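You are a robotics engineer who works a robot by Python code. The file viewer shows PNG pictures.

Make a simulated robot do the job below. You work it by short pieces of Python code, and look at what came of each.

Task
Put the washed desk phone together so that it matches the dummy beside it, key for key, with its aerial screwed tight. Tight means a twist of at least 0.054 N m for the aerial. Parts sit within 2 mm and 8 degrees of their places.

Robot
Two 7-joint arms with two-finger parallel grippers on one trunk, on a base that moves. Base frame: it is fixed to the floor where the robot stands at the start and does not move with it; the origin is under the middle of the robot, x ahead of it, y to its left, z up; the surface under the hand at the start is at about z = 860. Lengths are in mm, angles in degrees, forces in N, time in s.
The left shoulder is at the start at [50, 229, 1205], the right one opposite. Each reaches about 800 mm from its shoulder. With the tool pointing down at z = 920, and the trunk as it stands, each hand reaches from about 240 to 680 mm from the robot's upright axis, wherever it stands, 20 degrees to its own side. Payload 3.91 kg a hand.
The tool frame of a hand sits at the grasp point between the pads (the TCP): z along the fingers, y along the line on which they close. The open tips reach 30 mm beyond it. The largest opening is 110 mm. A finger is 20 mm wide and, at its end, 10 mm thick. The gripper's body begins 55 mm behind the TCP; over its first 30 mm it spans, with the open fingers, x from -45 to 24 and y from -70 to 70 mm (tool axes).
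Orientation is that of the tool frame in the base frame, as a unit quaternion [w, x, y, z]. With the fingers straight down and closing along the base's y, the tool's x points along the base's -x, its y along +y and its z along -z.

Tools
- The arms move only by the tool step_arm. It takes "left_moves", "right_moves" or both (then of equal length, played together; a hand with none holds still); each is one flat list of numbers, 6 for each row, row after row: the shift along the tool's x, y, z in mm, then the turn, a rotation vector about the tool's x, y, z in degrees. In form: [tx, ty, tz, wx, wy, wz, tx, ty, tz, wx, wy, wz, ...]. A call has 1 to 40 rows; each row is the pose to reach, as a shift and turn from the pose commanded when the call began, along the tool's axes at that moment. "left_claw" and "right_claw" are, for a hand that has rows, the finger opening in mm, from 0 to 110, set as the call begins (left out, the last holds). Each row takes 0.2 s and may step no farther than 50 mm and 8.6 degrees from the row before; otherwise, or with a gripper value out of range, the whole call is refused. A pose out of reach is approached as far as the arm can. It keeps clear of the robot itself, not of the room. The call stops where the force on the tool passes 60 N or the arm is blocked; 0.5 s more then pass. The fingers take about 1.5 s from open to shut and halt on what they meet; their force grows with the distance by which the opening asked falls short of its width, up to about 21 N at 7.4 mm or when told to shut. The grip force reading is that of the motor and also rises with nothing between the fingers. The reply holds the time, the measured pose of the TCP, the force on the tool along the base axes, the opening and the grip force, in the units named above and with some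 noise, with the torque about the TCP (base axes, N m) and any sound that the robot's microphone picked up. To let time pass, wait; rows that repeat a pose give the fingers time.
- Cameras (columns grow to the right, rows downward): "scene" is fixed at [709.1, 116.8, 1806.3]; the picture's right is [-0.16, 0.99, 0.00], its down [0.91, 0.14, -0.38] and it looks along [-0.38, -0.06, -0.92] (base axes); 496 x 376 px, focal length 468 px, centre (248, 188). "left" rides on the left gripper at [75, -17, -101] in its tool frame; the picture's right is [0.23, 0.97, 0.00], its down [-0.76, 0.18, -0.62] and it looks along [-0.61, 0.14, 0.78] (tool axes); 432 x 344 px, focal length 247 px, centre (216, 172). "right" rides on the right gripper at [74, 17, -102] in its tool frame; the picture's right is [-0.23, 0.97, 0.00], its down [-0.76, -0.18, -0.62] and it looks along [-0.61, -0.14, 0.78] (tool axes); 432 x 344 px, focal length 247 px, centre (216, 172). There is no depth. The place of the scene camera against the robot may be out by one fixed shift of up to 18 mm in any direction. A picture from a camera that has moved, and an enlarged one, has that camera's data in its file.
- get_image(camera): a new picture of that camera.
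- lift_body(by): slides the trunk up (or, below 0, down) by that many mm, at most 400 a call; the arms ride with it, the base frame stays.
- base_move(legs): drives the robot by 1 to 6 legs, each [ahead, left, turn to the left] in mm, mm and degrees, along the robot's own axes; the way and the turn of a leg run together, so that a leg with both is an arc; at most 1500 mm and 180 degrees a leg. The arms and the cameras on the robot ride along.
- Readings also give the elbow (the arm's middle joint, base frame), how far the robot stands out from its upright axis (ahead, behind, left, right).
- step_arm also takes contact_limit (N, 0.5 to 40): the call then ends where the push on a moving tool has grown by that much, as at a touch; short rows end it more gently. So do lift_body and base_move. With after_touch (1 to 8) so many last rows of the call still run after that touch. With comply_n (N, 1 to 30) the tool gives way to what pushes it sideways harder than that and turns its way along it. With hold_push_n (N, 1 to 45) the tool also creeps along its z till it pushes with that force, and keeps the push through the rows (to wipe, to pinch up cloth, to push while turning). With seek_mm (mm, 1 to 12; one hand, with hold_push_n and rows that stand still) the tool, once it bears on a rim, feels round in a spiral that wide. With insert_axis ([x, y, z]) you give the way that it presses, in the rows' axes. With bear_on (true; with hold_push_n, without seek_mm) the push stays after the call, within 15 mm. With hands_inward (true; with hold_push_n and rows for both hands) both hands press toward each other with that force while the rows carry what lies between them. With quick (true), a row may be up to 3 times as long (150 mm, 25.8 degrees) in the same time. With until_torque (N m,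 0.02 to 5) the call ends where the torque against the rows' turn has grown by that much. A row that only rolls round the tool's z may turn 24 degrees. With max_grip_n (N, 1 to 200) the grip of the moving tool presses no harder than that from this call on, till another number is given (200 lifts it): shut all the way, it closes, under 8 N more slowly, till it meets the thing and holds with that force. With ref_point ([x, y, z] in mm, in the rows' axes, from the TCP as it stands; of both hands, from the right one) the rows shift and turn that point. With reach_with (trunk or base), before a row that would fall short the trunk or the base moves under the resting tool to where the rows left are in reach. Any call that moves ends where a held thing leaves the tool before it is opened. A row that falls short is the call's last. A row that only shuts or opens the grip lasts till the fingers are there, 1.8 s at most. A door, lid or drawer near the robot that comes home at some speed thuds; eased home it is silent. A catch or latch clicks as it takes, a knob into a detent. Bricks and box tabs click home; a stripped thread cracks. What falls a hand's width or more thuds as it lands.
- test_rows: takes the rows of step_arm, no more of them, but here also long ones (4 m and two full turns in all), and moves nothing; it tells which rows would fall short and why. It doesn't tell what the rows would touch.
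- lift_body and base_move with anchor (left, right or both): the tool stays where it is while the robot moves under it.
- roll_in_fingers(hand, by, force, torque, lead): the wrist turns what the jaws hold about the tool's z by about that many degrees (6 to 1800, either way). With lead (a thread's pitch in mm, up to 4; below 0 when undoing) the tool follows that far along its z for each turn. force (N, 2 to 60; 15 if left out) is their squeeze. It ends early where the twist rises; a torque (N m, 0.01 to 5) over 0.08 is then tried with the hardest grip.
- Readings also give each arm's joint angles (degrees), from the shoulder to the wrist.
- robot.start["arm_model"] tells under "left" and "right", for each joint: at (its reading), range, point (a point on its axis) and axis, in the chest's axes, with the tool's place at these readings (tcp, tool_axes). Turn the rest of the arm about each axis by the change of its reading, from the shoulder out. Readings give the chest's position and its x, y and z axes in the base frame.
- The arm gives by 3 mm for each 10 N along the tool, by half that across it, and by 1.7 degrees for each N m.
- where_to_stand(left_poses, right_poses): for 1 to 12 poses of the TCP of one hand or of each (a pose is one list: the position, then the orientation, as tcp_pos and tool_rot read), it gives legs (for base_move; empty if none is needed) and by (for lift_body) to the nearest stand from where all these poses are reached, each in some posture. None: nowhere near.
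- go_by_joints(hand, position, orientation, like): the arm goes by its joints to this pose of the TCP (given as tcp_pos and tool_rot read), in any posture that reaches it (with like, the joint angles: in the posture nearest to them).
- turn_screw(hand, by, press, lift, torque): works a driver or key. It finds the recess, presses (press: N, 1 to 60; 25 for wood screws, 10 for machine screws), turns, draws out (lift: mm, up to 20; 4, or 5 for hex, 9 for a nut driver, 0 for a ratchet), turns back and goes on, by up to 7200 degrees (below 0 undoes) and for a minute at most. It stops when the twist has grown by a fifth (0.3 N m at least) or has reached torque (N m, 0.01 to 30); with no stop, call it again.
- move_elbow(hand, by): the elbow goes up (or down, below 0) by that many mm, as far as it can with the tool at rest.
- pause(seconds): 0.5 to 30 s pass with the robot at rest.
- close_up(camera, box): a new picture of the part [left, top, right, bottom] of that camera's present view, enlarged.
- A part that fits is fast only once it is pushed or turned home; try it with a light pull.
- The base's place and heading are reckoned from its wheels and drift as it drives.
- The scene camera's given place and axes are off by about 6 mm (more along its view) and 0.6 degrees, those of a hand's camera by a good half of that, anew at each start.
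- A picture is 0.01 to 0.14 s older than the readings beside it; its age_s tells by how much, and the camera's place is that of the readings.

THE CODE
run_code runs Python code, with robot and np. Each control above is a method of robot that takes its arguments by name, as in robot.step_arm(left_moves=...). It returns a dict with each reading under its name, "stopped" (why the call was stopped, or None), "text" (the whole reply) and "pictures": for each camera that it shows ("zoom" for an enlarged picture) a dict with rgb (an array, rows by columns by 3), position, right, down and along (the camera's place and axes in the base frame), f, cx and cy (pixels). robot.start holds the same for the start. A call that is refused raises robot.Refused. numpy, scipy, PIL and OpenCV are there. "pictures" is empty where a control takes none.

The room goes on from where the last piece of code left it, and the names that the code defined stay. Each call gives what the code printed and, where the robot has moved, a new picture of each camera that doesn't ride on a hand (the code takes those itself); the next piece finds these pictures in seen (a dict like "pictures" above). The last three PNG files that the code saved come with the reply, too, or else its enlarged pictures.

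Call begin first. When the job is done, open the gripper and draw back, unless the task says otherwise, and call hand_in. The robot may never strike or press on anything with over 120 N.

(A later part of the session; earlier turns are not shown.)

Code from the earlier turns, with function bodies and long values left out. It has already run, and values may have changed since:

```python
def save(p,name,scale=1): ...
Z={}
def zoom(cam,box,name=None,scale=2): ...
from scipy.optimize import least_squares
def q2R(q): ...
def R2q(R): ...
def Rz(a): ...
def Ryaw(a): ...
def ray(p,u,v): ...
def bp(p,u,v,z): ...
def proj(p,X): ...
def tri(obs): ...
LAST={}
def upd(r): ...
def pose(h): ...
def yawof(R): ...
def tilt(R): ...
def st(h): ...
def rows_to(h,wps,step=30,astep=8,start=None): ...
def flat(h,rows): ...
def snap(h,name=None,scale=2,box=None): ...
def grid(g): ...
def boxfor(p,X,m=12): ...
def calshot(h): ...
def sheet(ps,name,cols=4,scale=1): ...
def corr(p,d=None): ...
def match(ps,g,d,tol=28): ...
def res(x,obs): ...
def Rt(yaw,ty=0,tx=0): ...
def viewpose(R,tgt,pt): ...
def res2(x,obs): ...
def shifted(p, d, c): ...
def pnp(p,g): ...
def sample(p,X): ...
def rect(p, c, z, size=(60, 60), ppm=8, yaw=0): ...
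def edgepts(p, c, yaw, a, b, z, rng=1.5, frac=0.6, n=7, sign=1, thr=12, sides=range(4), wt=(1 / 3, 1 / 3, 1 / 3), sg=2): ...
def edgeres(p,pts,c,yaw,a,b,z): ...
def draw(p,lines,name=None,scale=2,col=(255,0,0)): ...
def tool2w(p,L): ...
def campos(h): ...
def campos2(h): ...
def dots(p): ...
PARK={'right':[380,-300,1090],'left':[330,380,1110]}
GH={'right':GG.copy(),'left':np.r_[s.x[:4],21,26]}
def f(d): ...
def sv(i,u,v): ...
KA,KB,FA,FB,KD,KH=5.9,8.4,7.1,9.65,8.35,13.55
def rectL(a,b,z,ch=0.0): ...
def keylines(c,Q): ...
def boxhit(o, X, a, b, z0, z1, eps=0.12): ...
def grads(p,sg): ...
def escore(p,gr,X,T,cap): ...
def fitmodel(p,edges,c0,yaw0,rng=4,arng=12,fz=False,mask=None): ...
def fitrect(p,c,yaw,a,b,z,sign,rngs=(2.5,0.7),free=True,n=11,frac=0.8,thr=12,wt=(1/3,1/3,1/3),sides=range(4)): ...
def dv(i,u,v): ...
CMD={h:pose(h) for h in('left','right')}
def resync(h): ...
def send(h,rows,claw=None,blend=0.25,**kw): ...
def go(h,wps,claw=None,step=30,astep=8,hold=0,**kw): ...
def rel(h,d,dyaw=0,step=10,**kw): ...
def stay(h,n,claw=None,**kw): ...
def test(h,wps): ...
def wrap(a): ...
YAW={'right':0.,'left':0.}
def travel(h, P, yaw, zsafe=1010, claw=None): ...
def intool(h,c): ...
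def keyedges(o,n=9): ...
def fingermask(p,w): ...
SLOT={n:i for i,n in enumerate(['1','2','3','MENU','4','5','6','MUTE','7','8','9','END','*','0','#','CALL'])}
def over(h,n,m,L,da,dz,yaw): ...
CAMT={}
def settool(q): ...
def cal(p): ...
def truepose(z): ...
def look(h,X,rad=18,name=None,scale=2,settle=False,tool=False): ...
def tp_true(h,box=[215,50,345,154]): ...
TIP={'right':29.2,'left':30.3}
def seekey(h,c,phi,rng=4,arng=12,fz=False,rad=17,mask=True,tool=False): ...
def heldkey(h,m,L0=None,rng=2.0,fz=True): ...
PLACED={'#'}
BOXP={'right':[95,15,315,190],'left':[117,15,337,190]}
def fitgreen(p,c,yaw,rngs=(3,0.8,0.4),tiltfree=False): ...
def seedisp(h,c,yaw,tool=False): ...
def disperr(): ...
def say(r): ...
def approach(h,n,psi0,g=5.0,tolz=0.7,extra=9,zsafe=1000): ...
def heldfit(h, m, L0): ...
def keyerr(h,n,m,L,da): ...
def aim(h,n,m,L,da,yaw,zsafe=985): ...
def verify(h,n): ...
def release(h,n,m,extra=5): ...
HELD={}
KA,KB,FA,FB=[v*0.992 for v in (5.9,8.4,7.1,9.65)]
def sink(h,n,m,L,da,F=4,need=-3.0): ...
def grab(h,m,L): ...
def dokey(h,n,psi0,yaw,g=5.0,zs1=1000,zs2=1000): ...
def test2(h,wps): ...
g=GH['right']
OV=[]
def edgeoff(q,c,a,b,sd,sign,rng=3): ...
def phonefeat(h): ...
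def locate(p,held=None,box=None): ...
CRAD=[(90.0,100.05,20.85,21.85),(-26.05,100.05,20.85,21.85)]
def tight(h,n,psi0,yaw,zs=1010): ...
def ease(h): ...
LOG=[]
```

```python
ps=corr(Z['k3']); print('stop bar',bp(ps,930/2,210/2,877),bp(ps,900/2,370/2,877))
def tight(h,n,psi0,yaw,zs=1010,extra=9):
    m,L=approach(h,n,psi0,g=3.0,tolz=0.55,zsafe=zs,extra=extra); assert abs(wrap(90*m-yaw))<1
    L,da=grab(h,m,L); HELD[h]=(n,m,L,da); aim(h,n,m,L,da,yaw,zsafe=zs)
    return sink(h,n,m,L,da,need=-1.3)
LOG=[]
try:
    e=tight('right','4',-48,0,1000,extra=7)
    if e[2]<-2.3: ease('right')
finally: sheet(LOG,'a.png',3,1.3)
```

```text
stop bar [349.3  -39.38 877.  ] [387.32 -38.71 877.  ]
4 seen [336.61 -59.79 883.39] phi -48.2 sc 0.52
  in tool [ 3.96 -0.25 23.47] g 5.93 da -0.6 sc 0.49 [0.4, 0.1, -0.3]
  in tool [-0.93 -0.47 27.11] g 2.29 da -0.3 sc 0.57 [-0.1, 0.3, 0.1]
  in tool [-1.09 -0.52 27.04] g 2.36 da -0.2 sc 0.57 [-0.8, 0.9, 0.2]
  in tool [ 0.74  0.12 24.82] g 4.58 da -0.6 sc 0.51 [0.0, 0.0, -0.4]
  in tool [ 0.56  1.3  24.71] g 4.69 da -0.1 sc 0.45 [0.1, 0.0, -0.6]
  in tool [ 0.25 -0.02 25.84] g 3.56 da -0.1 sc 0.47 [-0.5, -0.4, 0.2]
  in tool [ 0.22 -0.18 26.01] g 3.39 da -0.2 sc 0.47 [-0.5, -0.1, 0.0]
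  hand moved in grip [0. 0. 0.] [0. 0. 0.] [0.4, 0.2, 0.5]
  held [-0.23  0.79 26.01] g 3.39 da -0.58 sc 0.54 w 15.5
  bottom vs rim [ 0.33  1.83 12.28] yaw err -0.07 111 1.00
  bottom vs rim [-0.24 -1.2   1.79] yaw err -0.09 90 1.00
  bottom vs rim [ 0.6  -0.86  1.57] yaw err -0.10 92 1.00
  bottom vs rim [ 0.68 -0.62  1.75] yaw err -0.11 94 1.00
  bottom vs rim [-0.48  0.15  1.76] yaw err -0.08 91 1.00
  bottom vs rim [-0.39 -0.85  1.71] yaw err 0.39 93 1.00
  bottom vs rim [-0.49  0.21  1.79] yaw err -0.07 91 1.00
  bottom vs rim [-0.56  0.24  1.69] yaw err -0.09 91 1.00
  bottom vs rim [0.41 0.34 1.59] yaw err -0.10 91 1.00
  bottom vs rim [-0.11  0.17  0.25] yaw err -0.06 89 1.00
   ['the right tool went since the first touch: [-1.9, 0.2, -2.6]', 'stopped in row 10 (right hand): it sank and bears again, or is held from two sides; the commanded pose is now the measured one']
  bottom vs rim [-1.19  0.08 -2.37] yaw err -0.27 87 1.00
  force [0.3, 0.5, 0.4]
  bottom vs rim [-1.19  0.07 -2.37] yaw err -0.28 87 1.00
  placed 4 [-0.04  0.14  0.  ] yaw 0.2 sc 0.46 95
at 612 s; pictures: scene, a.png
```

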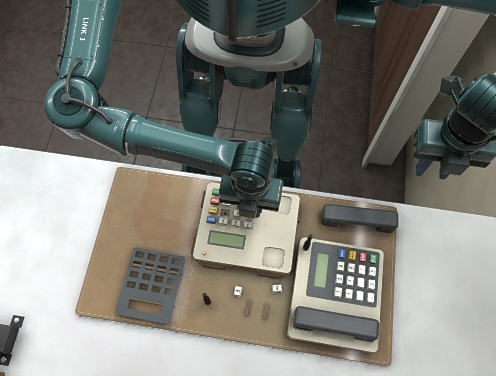

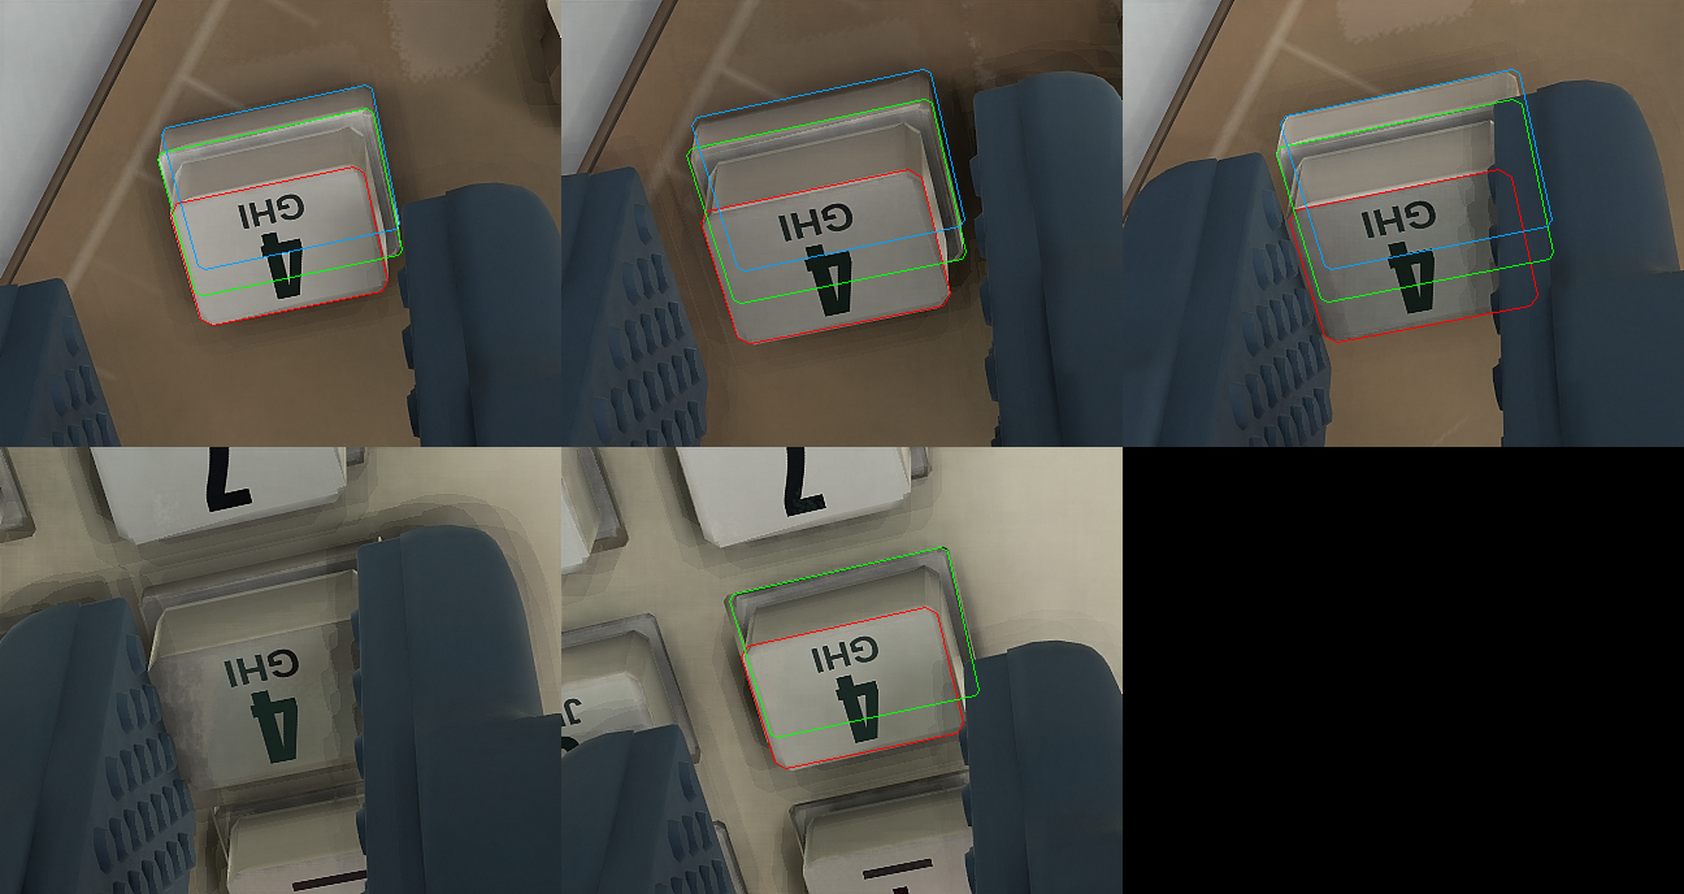

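```python
ps=corr(Z['ph2']); print('front stop bar',bp(ps,603/2,598/2,877),bp(ps,780/2,618/2,877))
travel('right',PARK['right'],0,zsafe=1010,claw=30); resync('left')
LOG=[]
try:
    e=tight('left','6',-90,0,1015)
    if e[2]<-2.0: ease('left')
finally: sheet(LOG,'a.png',3,1.3)
```

```text
front stop bar [513.37 104.9  877.  ] [511.53 148.78 877.  ]
6 seen [552.16  70.28 881.62] phi -93.7 sc 0.47
  in tool [ 0.49  0.65 28.1 ] g 2.20 da -0.1 sc 0.50 [-0.3, 0.6, 0.5]
  in tool [ 0.64  0.63 28.23] g 2.07 da -0.4 sc 0.48 [-0.6, -0.4, -0.1]
  in tool [-0.45  0.74 27.32] g 2.98 da -0.3 sc 0.51 [-0.4, -1.2, 0.2]
  hand moved in grip [ 0.   0.1 -0.1] [ 0.   0.1 -0.1] [-0.1, 0.0, -1.2]
  held [-0.63  0.28 27.31] g 2.99 da 0.02 sc 0.65 w 15.7
  bottom vs rim [-1.29 -0.46  9.19] yaw err -0.13 64 0.93
  bottom vs rim [0.7  1.06 3.14] yaw err -0.14 67 0.93
  bottom vs rim [0.96 0.26 3.09] yaw err 0.34 67 0.94
  bottom vs rim [-0.11 -0.89  2.02] yaw err -0.06 65 0.96
  bottom vs rim [ 0.11 -0.93  2.28] yaw err -0.05 64 0.93
  bottom vs rim [ 0.05 -0.01  2.33] yaw err -0.05 64 0.94
  bottom vs rim [ 0.02  0.08 -2.91] yaw err -0.02 62 0.95
  force [0.6, 0.9, 1.5]
  bottom vs rim [ 0.02  0.08 -2.93] yaw err -0.02 62 0.94
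  placed 6 [-0.09 -0.06  0.  ] yaw 0.1 sc 0.36 68
at 636 s; pictures: scene, a.png
```

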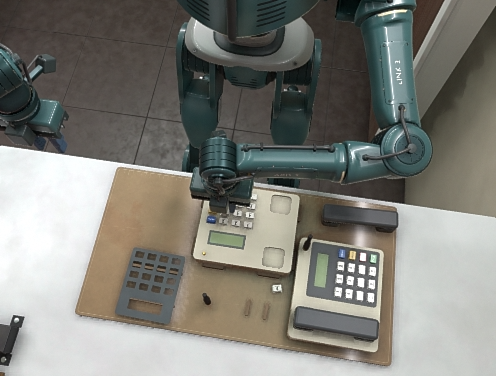

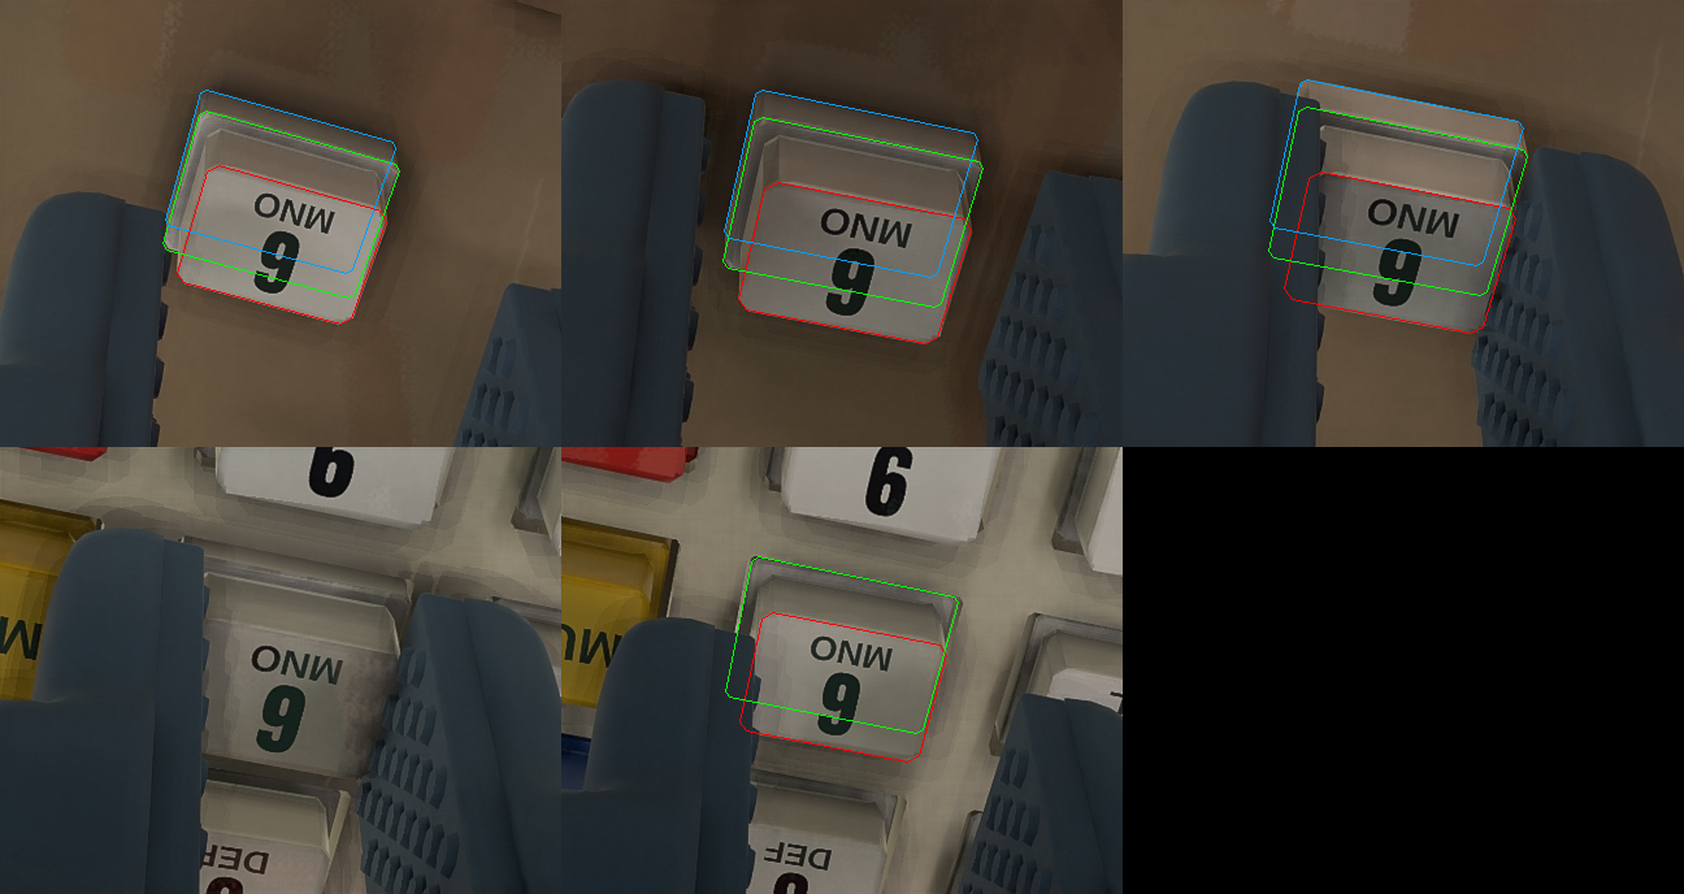

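```python
LOG=[]
try:
    e=tight('left','0',-80,-90,1020,extra=6.5)
    if e[2]<-2.0: ease('left')
finally: sheet(LOG,'a.png',3,1.3)
```

```text
0 seen [534.79 147.52 882.31] phi 12.9 sc 0.57
  in tool [-0.29 -0.33 25.31] g 4.99 da 0.3 sc 0.52 [-0.1, -0.1, 0.1]
  in tool [ 1.   -0.98 26.19] g 4.11 da 0.1 sc 0.55 [-0.4, 0.3, -0.1]
  in tool [-1.35 -0.51 27.81] g 2.49 da 0.2 sc 0.50 [0.1, -0.3, -0.1]
  in tool [-0.34  0.57 27.42] g 2.88 da -0.0 sc 0.51 [-0.1, -0.4, -1.1]
  hand moved in grip [ 0.4 -1.2  0.2] [ 0.5 -1.3  0.3] [-0.4, 1.1, 0.6]
  held [-0.61  0.04 27.43] g 2.87 da 0.57 sc 0.49 w 10.9
  bottom vs rim [-1.28  1.41 12.29] yaw err 0.37 41 1.00
  bottom vs rim [-0.01 -0.83  2.94] yaw err -0.28 26 1.00
  bottom vs rim [-0.13  0.95  1.99] yaw err -0.21 24 1.00
  bottom vs rim [-0.16 -0.85  1.86] yaw err -0.26 30 1.00
  bottom vs rim [-0.11  0.33  1.84] yaw err 0.32 24 1.00
  bottom vs rim [-0.37  0.82 -1.57] yaw err 0.21 22 1.00
  force [-2.6, 0.5, 2.5]
at 654 s; pictures: scene, a.png
```

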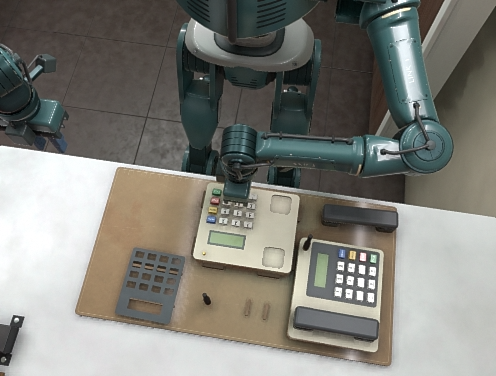

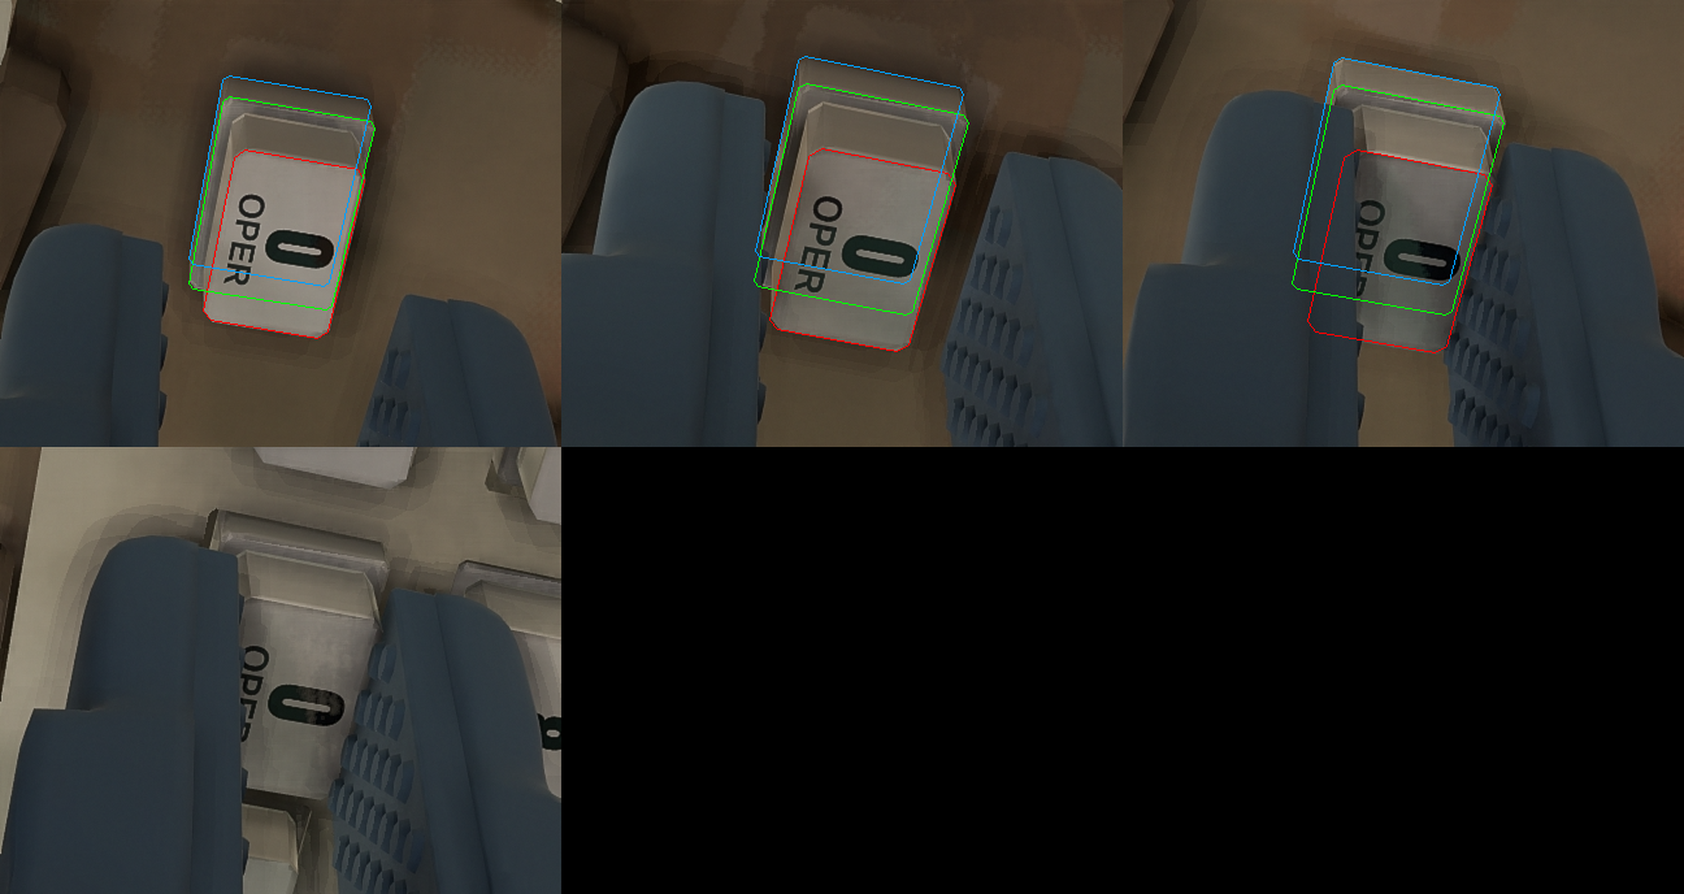

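```python
n,m,L,da=HELD['left']
BOXP['left']=[130,0,380,199]
e,ey,q,k=keyerr('left',n,m,L,da); g=GH['left']; S=grid(g)[SLOT['0']]
draw(q,[rectL(a,b,0)@Rz(g[3]).T+[cc[0],cc[1],z] for cc,a,b,z,*_ in phonefeat('left')],'a.png')
p=look('left',L+[6,0,10],rad=12,tool=True,name='b.png',scale=2); st('left')
```

```text
bottom vs rim [-0.21 -0.18 -1.81] yaw err 0.49 53 0.98
left t 653.5 p [358.2  44.6 936.5] yaw -90.32 tilt [-0.   -0.16] F [-2.6, 0.5, 2.5] T [0.03, 0.03, 0.06] w 10.9 21.0 stop None
at 654 s; pictures: a.png, b.png
```

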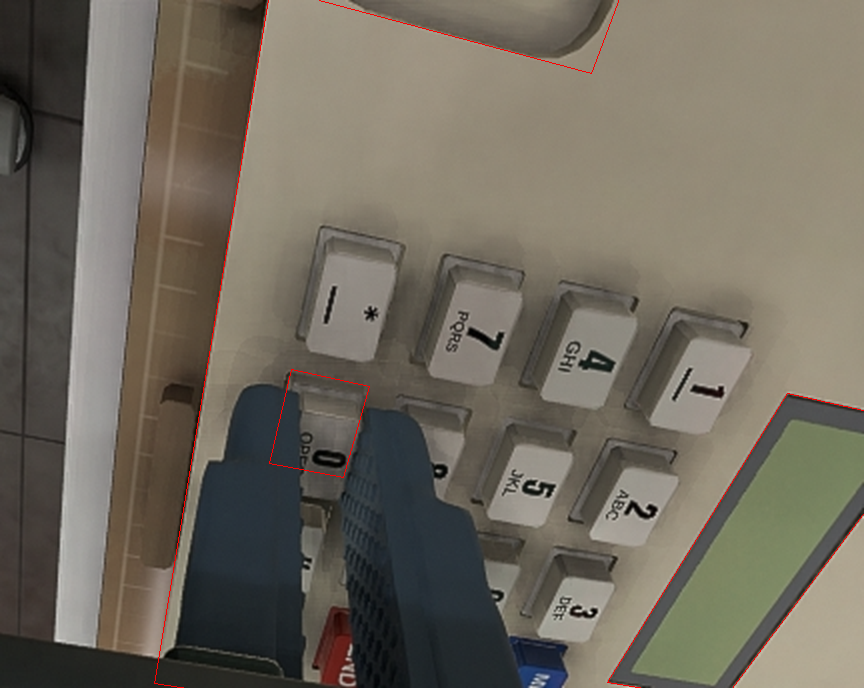

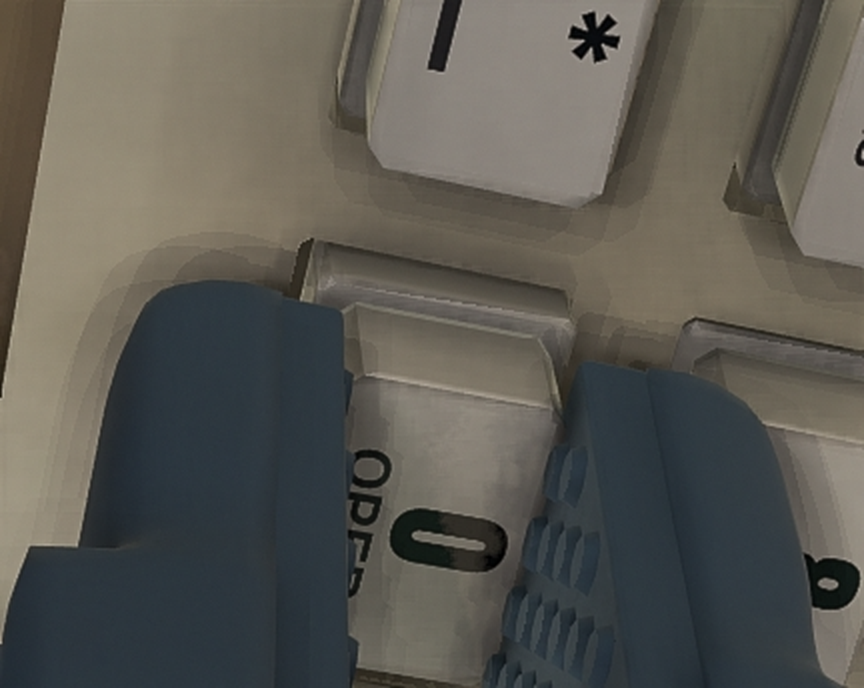

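```python
LOG=[]
r=stay('left',6,hold_push_n=5); say(r); st('left')
try: ease('left')
finally: sheet(LOG,'a.png',3,1.5)
travel('left',PARK['left'],0,zsafe=1060,claw=30)
save(zoom('scene',[190,182,280,250]),'b.png',2)
```

```text
left t 654.9 p [358.2  44.6 936.4] yaw -90.32 tilt [ 0.08 -0.08] F [-2.9, -0.3, 5.0] T [0.03, 0.06, 0.04] w 10.9 21.1 stop None
  bottom vs rim [-0.19 -0.19 -1.92] yaw err 0.50 54 1.00
  placed 0 [-0.3  -0.26  0.  ] yaw 0.3 sc 0.37 73
at 661 s; pictures: scene, a.png, b.png
```

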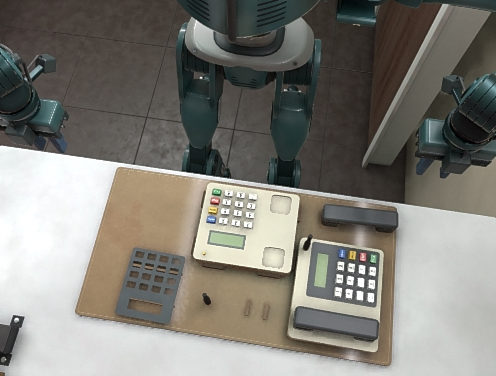

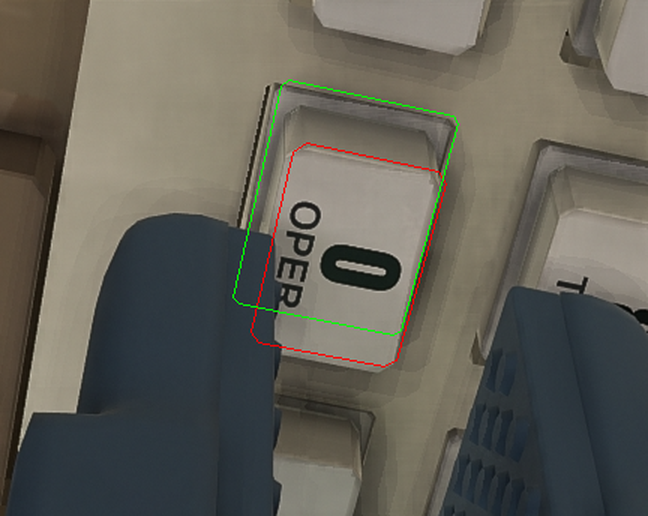

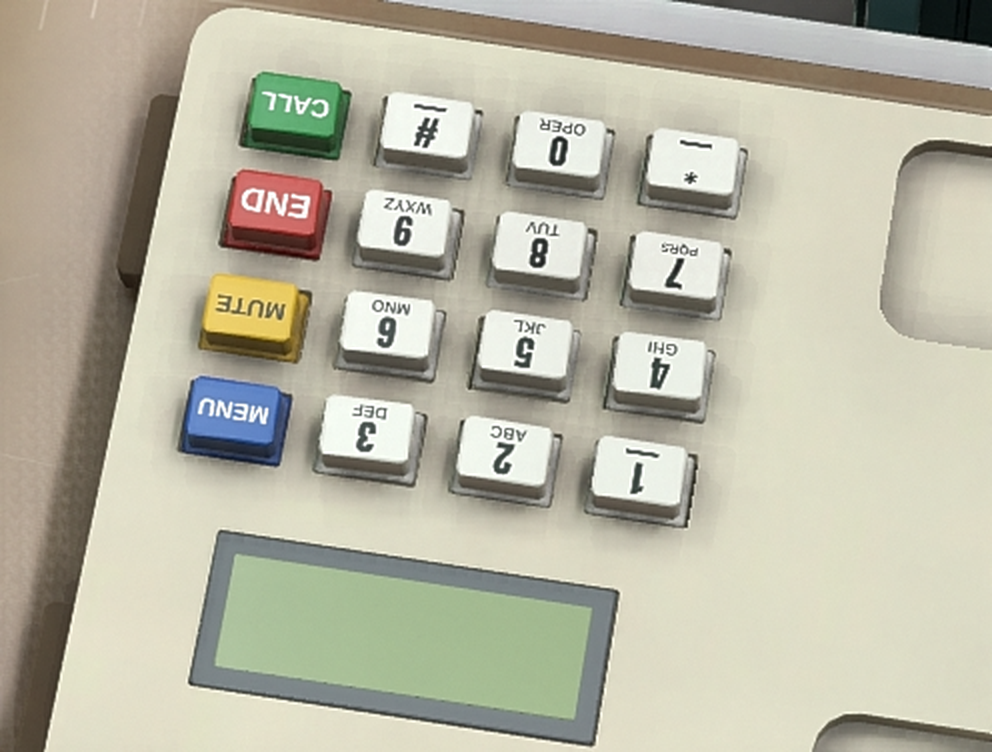

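```python
resync('right'); ps=corr(Z['k2'])
C=[bp(ps,u/2,v/2,879) for u,v in [(483,174),(897,250),(335,700)]]; print(np.array(C))
H1=bp(ps,534/2,234/2,879); H2=bp(ps,762/2,528/2,879); print(H1,H2,(H1+H2)/2)
PLC=np.array([563,-105,879.]); QV=[]
for yaw,ty,pt in [(0,0,[15,0,150]),(0,-25,[10,0,120]),(-90,-25,[10,0,130]),(-180,0,[15,0,150])]:
    R=Rt(yaw,ty); P=viewpose(R,PLC,pt); print(P)
    if ty==0: go('right',[(CMD['right'][0]+[0,0,10],Ryaw(YAW['right']))]); travel('right',P,yaw,zsafe=1020,claw=110)
    else: go('right',[(P,R)]); YAW['right']=yaw
    stay('right',2); st('right'); QV.append(look('right',PLC,rad=80))
sheet(QV,'a.png',2,2)
```

```text
[[ 497.11 -159.92  879.  ]
 [ 500.29  -48.15  879.  ]
 [ 634.15 -163.12  879.  ]]
[ 510.77 -142.78  879.  ] [576.17 -67.29 879.  ] [ 543.47 -105.04  879.  ]
[ 578. -105. 1029.]
right t 664.5 p [ 575.1 -103.7 1026.2] yaw 0.23 tilt [0.11 0.11] F [-0.4, -0.5, -0.3] T [0.0, 0.0, -0.01] w 109.6 0.0 stop None
[ 521.35 -105.    991.98]
right t 666.4 p [ 520.8 -103.8  992.3] yaw 0.10 tilt [24.28  0.14] F [-0.5, 0.6, -0.6] T [0.0, -0.01, -0.01] w 109.6 0.2 stop None
[ 563.    -59.12 1001.05]
right t 669.7 p [ 562.8  -60.3 1000.6] yaw -89.37 tilt [  0.04 -24.13] F [-0.4, -0.5, 0.3] T [0.03, 0.03, 0.0] w 109.6 0.1 stop None
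[ 548. -105. 1029.]
right t 674.6 p [ 548.7 -104.3 1028.2] yaw -179.77 tilt [ 0.23 -0.11] F [-1.1, 0.0, 0.3] T [0.01, 0.04, 0.01] w 109.6 0.0 stop None
at 675 s; pictures: scene, a.png
```

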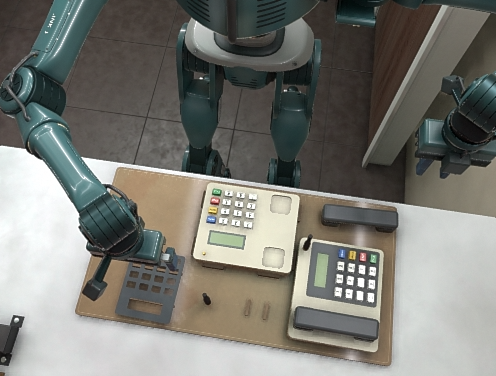

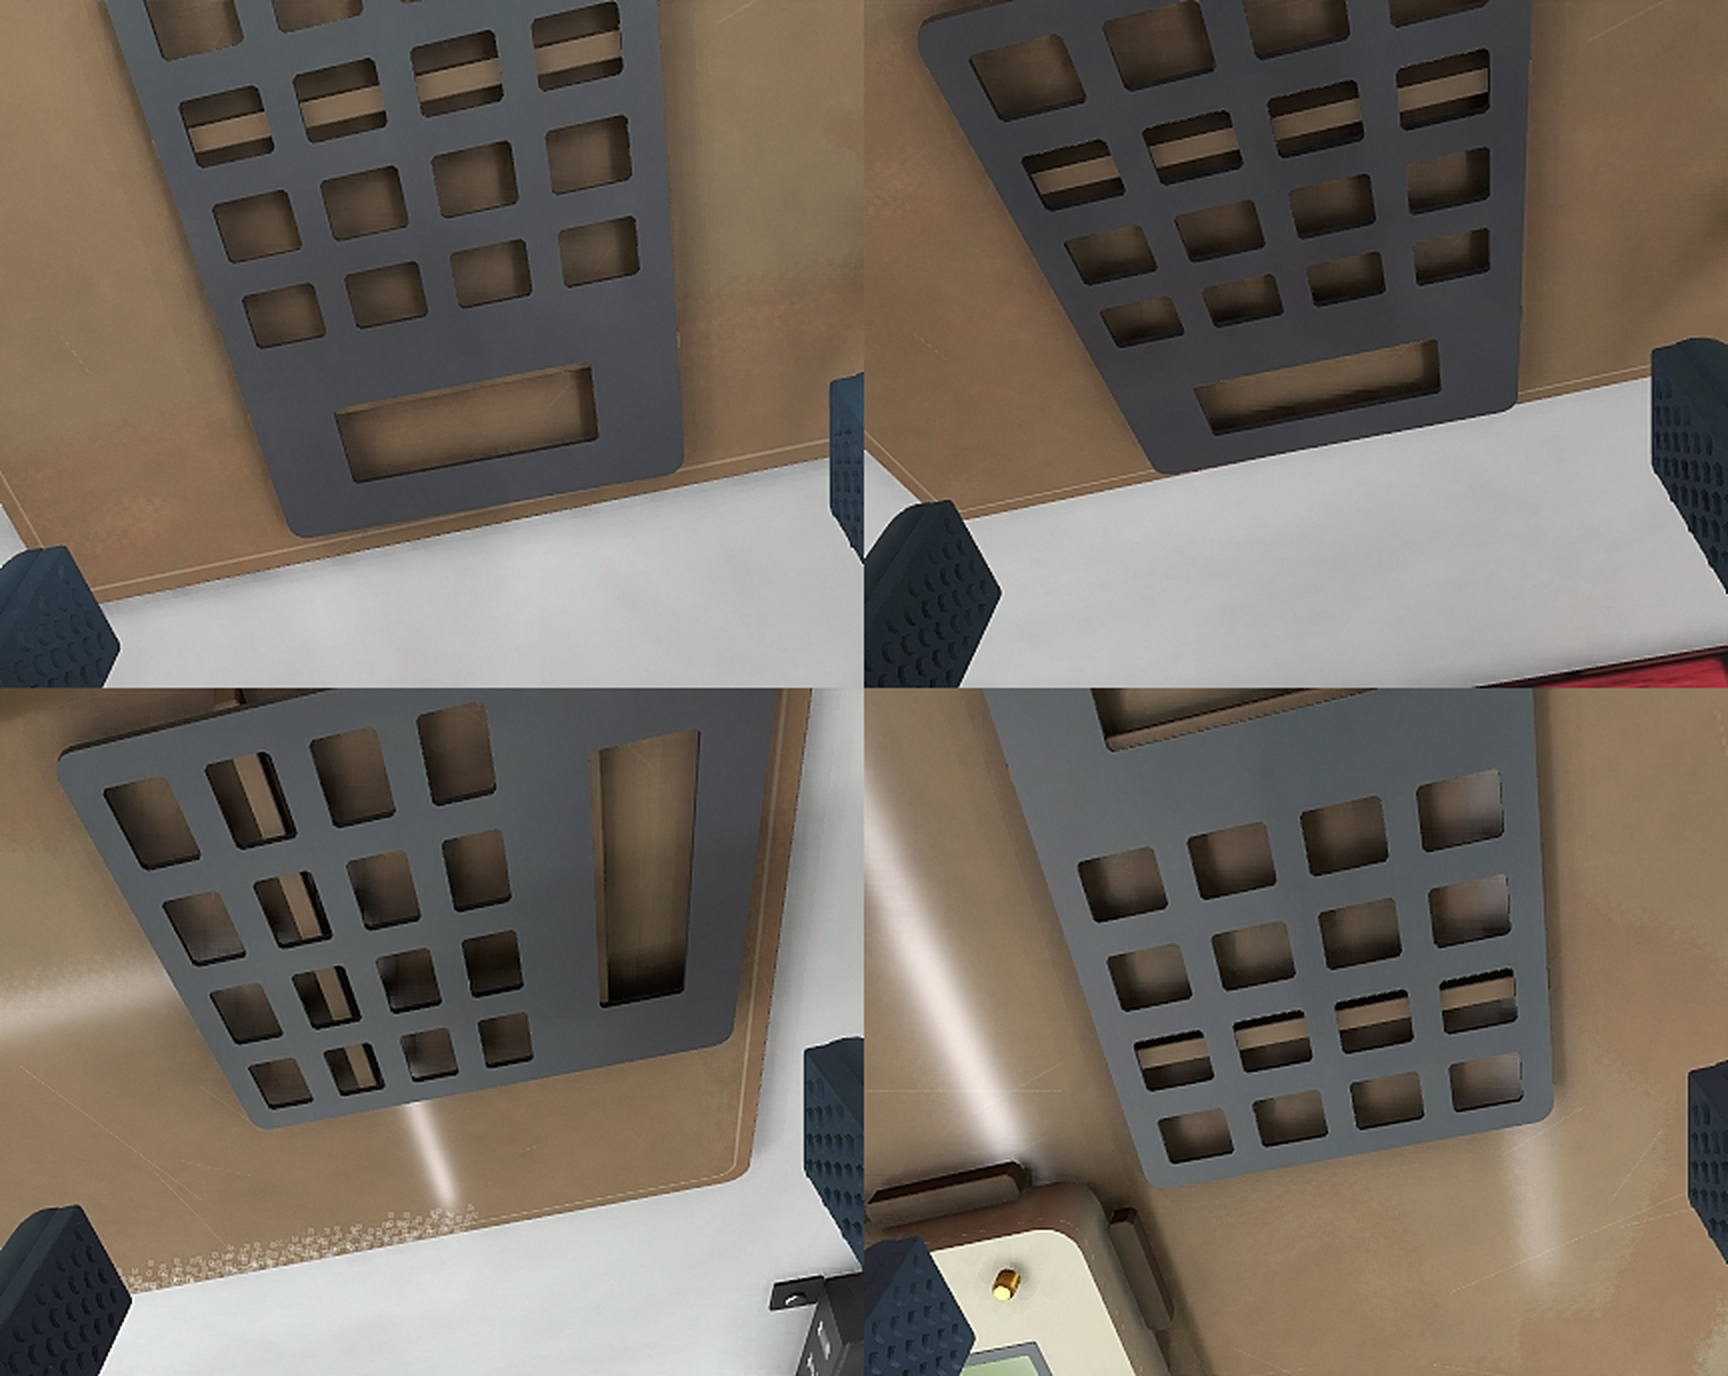

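```python
PL0=np.array([543.5,-105.0,879.,-1.5]); HA,HB=6.5,9.0
def platefeat(): 
    F=[((1.5-i)*21,(1.5-j)*26,HA,HB,5,1,0.6) for i in range(4) for j in range(4)]
    return F
def fitplate(p,x0,rngs=(2.5,0.8,0.4),freesize=False,tilt=False,verbose=False):
    # x: centre of the hole grid on the top face, yaw
    x=np.r_[x0[:4],HA,HB]; h=p['h']; w=LAST[h+'_gripper_width']
    for rg in rngs:
        E=[]
        for (cx,cy,a,b,n,sg,frac) in platefeat():
            cc=x[:3]+Rz(x[3])@[cx,cy,0]; pts=edgepts(p,cc,x[3],x[4],x[5],x[2],rng=rg,frac=frac,n=n,sign=1,thr=18,wt=(-0.3,0,1.2))
            if not pts: continue
            X=np.array([bp(p,u,v,x[2]) for _,u,v in pts]); Lx=(X-p['tp'])@p['tR']; ok=np.ones(len(X),bool)
            for s_ in (1,-1):
                cf=np.array([0,s_*(w/2+8),0]); ok&=~boxhit(CAMT[h]-cf,Lx-cf,12,9.5,-60,31)
            pts=[t for t,k in zip(pts,ok) if k]
            if pts: E.append((cx,cy,pts))
        xp=x.copy()
        f=lambda y: np.r_[np.concatenate([edgeres(p,pts,y[:3]+Rz(y[3])@[cx,cy,0],y[3],y[4],y[5],y[2]) for cx,cy,pts in E]),(y[4:]-[HA,HB])*(0.01 if freesize else 30),(y[:4]-xp[:4])*0.002]
        s=least_squares(f,x,loss='cauchy',f_scale=0.4 if rg>1 else 0.1); x=s.x
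    e=abs(s.fun[:-6]); return x,int((e<0.2).sum()),float((e<0.2).mean())
XS=[]
for p in QV:
    x,n,fr=fitplate(p,PL0,freesize=True); print(x,n,fr); XS.append(x)
def off2(p,x,c,a,b,sd,sign,rng=3,z=0,wt=(-0.7,0,1)):
    cc=x[:3]+Rz(x[3])@np.r_[c,0]; pts=edgepts(p,cc,x[3],a,b,x[2]+z,rng=rng,frac=0.8,n=21,sign=sign,thr=10,sides=[sd],wt=wt)
    if len(pts)<4: return None
    e=edgeres(p,pts,cc,x[3],a,b,x[2]+z); m=np.median(e); return round(float(m),2),int((abs(e-m)<0.2).sum())
for p,x in zip(QV,XS):
    print('outer',[off2(p,x,[22,0],69,56,sd,-1) for sd in range(4)],'window',[off2(p,x,[68,0],11,34,sd,1) for sd in range(4)])
sheet([rect(p,x[:3]+Rz(x[3])@[22,0,0],x[2],(150,124),4,x[3]) for p,x in zip(QV,XS)],'a.png',4)
```

```text
[ 544.84 -105.66  876.98   -1.84    6.68    9.18] 256 0.9922480620155039
[ 544.59 -107.09  877.54   -2.11    6.65    9.18] 271 0.9890510948905109
[ 544.14 -105.48  877.79   -1.98    6.64    9.14] 317 0.9937304075235109
[ 543.96 -105.17  877.75   -1.89    6.64    9.15] 309 0.9903846153846154
outer [(2.37, 7), (-0.05, 15), None, (0.05, 18)] window [(-0.07, 21), (-0.1, 20), (0.42, 17), (-0.0, 21)]
outer [None, (-0.07, 6), None, (0.38, 9)] window [(-0.01, 20), (-0.22, 16), (-0.54, 12), (0.07, 20)]
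outer [(1.86, 15), (-0.03, 6), (-2.13, 5), (-0.12, 1)] window [(-0.13, 18), (0.01, 17), (0.08, 20), (-0.12, 15)]
outer [None, (0.04, 20), (-1.94, 8), (-0.07, 14)] window [None, (-0.13, 10), (0.06, 14), None]
at 675 s; pictures: a.png
```

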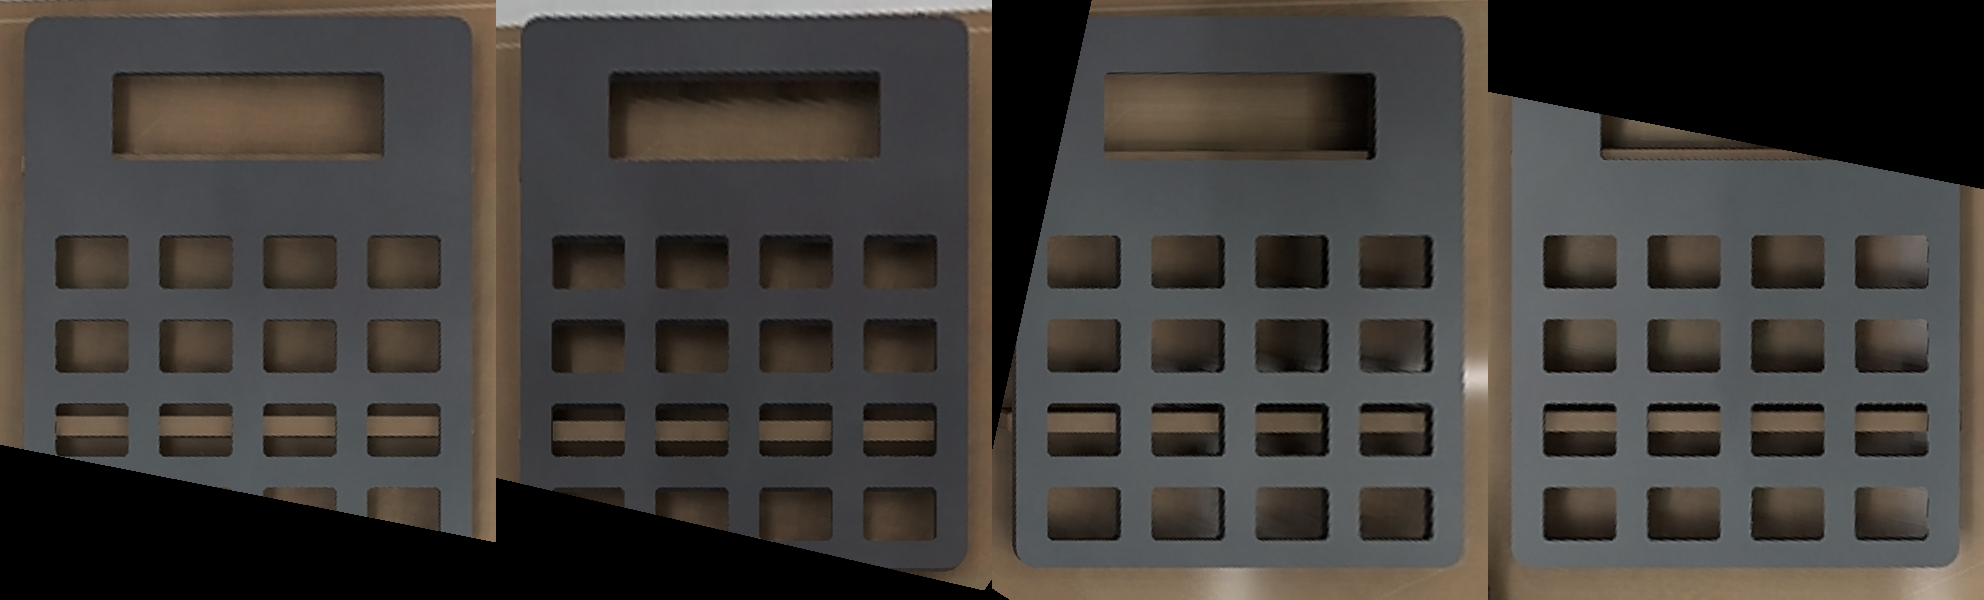

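```python
HA,HB=6.65,9.16; PX=np.r_[np.mean(XS,0)[:4]]; PX[1]=-105.5
BOXQ=[60,0,360,239]
def seeplate(h,x0,box=None):
    p=cal(snap(h,box=box or BOXQ)); x,n,fr=fitplate(p,x0); gc=x[:3]+Rz(x[3])@[6,0,0]; L=p['tR'].T@(gc-p['tp']); da=wrap(x[3]-90-yawof(p['tR']))
    print('  plate',x[:4],n,'%.2f'%fr,'grip centre in tool',L,'g %.2f da %.2f'%(TIP[h]-L[2],da)); return x[:4],L,da,p
GC=PX[:3]+Rz(PX[3])@[6,0,0]
travel('right',GC+[0,0,TIP['right']+10],PX[3]-90,zsafe=1020,claw=110); stay('right',1); st('right')
x,L,da,p=seeplate('right',PX)
def platelines(x,z=0):
    Q=Rz(x[3]); return [(rectL(HA,HB,z,0.8)+[cx,cy,0])@Q.T+x[:3] for cx,cy,*_ in platefeat()]+[(rectL(69,56,z,2)+[24,0,0])@Q.T+x[:3],(rectL(11,34,z)+[68,0,0])@Q.T+x[:3]]
draw(p,platelines(x),'a.png')
cc=x[:3]+Rz(x[3])@[10.5,-39,0]; pz=look('right',cc,rad=16); xx=x
draw(pz,platelines(x)+[(l,(0,255,0)) for l in platelines(x,-3)],'b.png')
t=np.arange(0,6,0.25); 
for cx,cy in [(10.5,-39),(-10.5,-39),(10.5,-13)]:
    X=np.array([x[:3]+Rz(x[3])@[cx,cy-HB,-k] for k in t]); print(sample(pz,X).mean(1).round())
```

```text
right t 678.9 p [ 551.3 -107.9  915.6] yaw -91.94 tilt [-0.08 -0.08] F [-0.6, -0.7, 0.4] T [0.02, -0.01, 0.0] w 109.6 0.1 stop None
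  plate [ 544.83 -106.11  877.9    -1.96] 302 0.99 grip centre in tool [ 1.68 -0.87 37.04] g -7.64 da 0.14
[36. 11. 15. 15. 14. 15. 15. 12. 29. 42. 39. 39. 41. 40. 39. 39. 37. 37. 36. 38. 36. 35. 33. 31.]
[40.  8. 10. 10.  9.  8.  8.  4. 32. 28. 28. 34. 39. 42. 48. 50. 54. 58. 60. 61. 63. 65. 65. 65.]
[44. 32. 33. 33. 33. 33. 32. 33. 27. 25. 27. 28. 36. 43. 48. 49. 53. 54. 55. 56. 56. 56. 56. 55.]
at 679 s; pictures: scene, a.png, b.png
```

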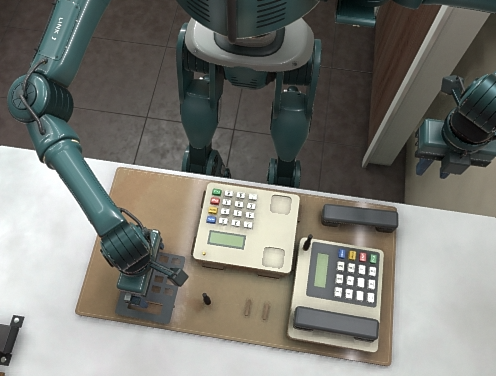

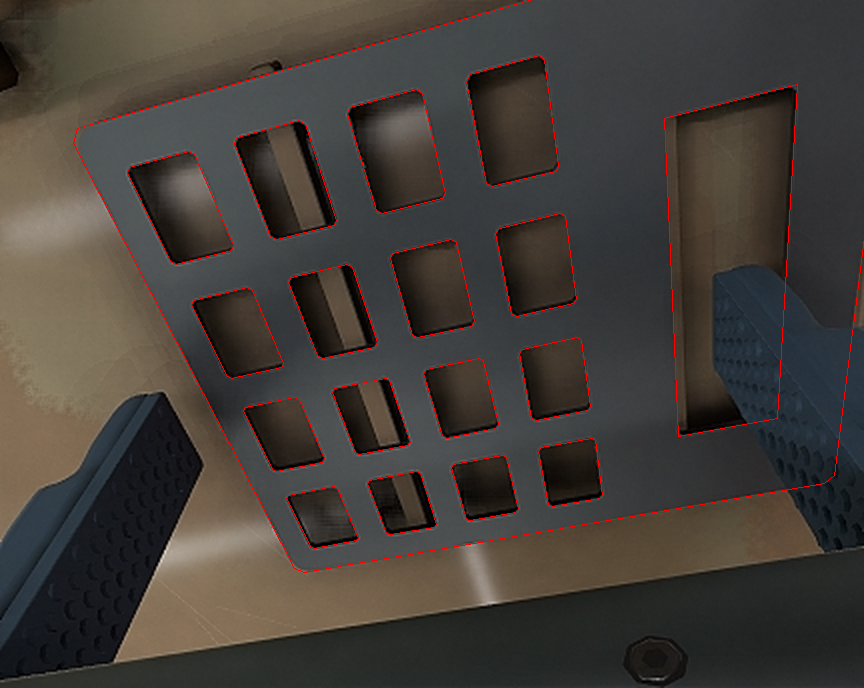

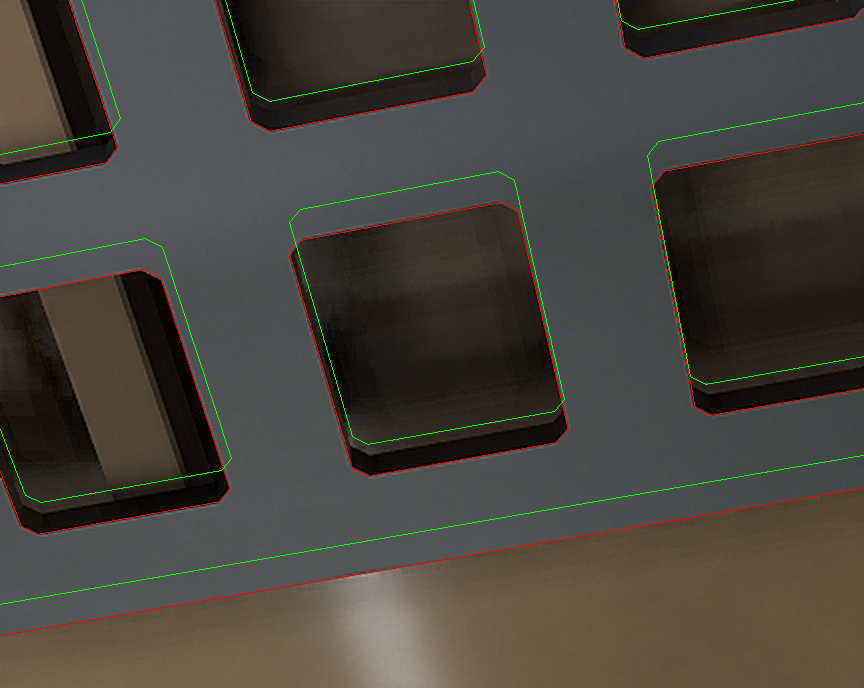

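```python
tg=np.array([0,0.1,TIP['right']-2.2])
for i in range(16):
    e=L-tg
    if i and abs(e[0])<1.0 and abs(e[1])<0.8 and abs(e[2])<0.4: break
    d=p['tR']@e*(0.95 if i==0 else 0.7); r=rel('right',d,dyaw=da if abs(da)>0.25 else 0,step=4,hold=1,contact_limit=5)
    x,L,da,p=seeplate('right',x)
else: raise RuntimeError
stay('right',1,claw=0); stay('right',2); st('right'); x,L,da,p=seeplate('right',x)
if abs(LAST['right_gripper_width']-101.5)<1.5:
    r=rel('right',[0,0,12],step=3,hold=1); say(r); st('right'); x,L,da,p=seeplate('right',x+[0,0,12,0])
draw(p,platelines(x),'a.png')
```

```text
plate [ 544.7  -106.29  877.08   -1.88] 302 0.99 grip centre in tool [-1.06  0.43 29.12] g 0.28 da 0.22
  plate [ 544.53 -105.99  877.89   -1.97] 302 0.98 grip centre in tool [-0.23  0.21 27.9 ] g 1.50 da 0.16
  plate [ 544.6  -105.98  877.83   -1.97] 294 0.96 grip centre in tool [-0.13  0.23 27.66] g 1.74 da 0.17
  plate [ 543.97 -105.9   877.73   -1.92] 304 0.98 grip centre in tool [-0.98  0.41 26.74] g 2.66 da 0.15
  plate [ 545.64 -104.83  877.9    -1.96] 304 0.98 grip centre in tool [-0.02  0.25 27.73] g 1.67 da 0.14
  plate [ 545.66 -104.81  877.93   -1.95] 305 0.99 grip centre in tool [ 0.11  0.17 27.71] g 1.69 da 0.16
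  plate [ 545.66 -104.81  877.93   -1.95] 305 0.99 grip centre in tool [ 0.12  0.19 27.71] g 1.69 da 0.16
  plate [ 545.72 -105.68  878.25   -1.9 ] 306 0.99 grip centre in tool [ 0.23  0.13 26.7 ] g 2.70 da 0.16
  plate [ 544.31 -105.13  878.07   -1.92] 306 0.99 grip centre in tool [ 0.16 -0.72 26.51] g 2.89 da 0.21
  plate [ 545.66 -104.97  878.12   -1.87] 299 0.97 grip centre in tool [-1.2   0.28 26.94] g 2.46 da 0.15
  plate [ 545.73 -104.95  878.46   -1.83] 307 0.99 grip centre in tool [-0.05  0.25 26.87] g 2.53 da 0.17
right t 687.7 p [ 548.6 -106.3  904.4] yaw -91.94 tilt [ 0.16 -0.  ] F [-0.1, -1.0, -0.3] T [-0.02, 0.0, 0.02] w 101.3 21.4 stop None
  plate [ 544.77 -105.95  877.91   -1.88] 304 0.98 grip centre in tool [ 0.15  0.18 27.21] g 2.19 da 0.15
right t 688.9 p [ 549.6 -106.3  917.1] yaw -91.94 tilt [ 0.16 -0.  ] F [-0.5, 1.0, 0.1] T [0.01, 0.01, 0.0] w 101.3 20.3 stop None
  plate [ 545.44 -107.16  890.19   -1.91] 297 0.97 grip centre in tool [ 0.14  0.19 27.24] g 2.16 da 0.13
at 689 s; pictures: scene, a.png
```

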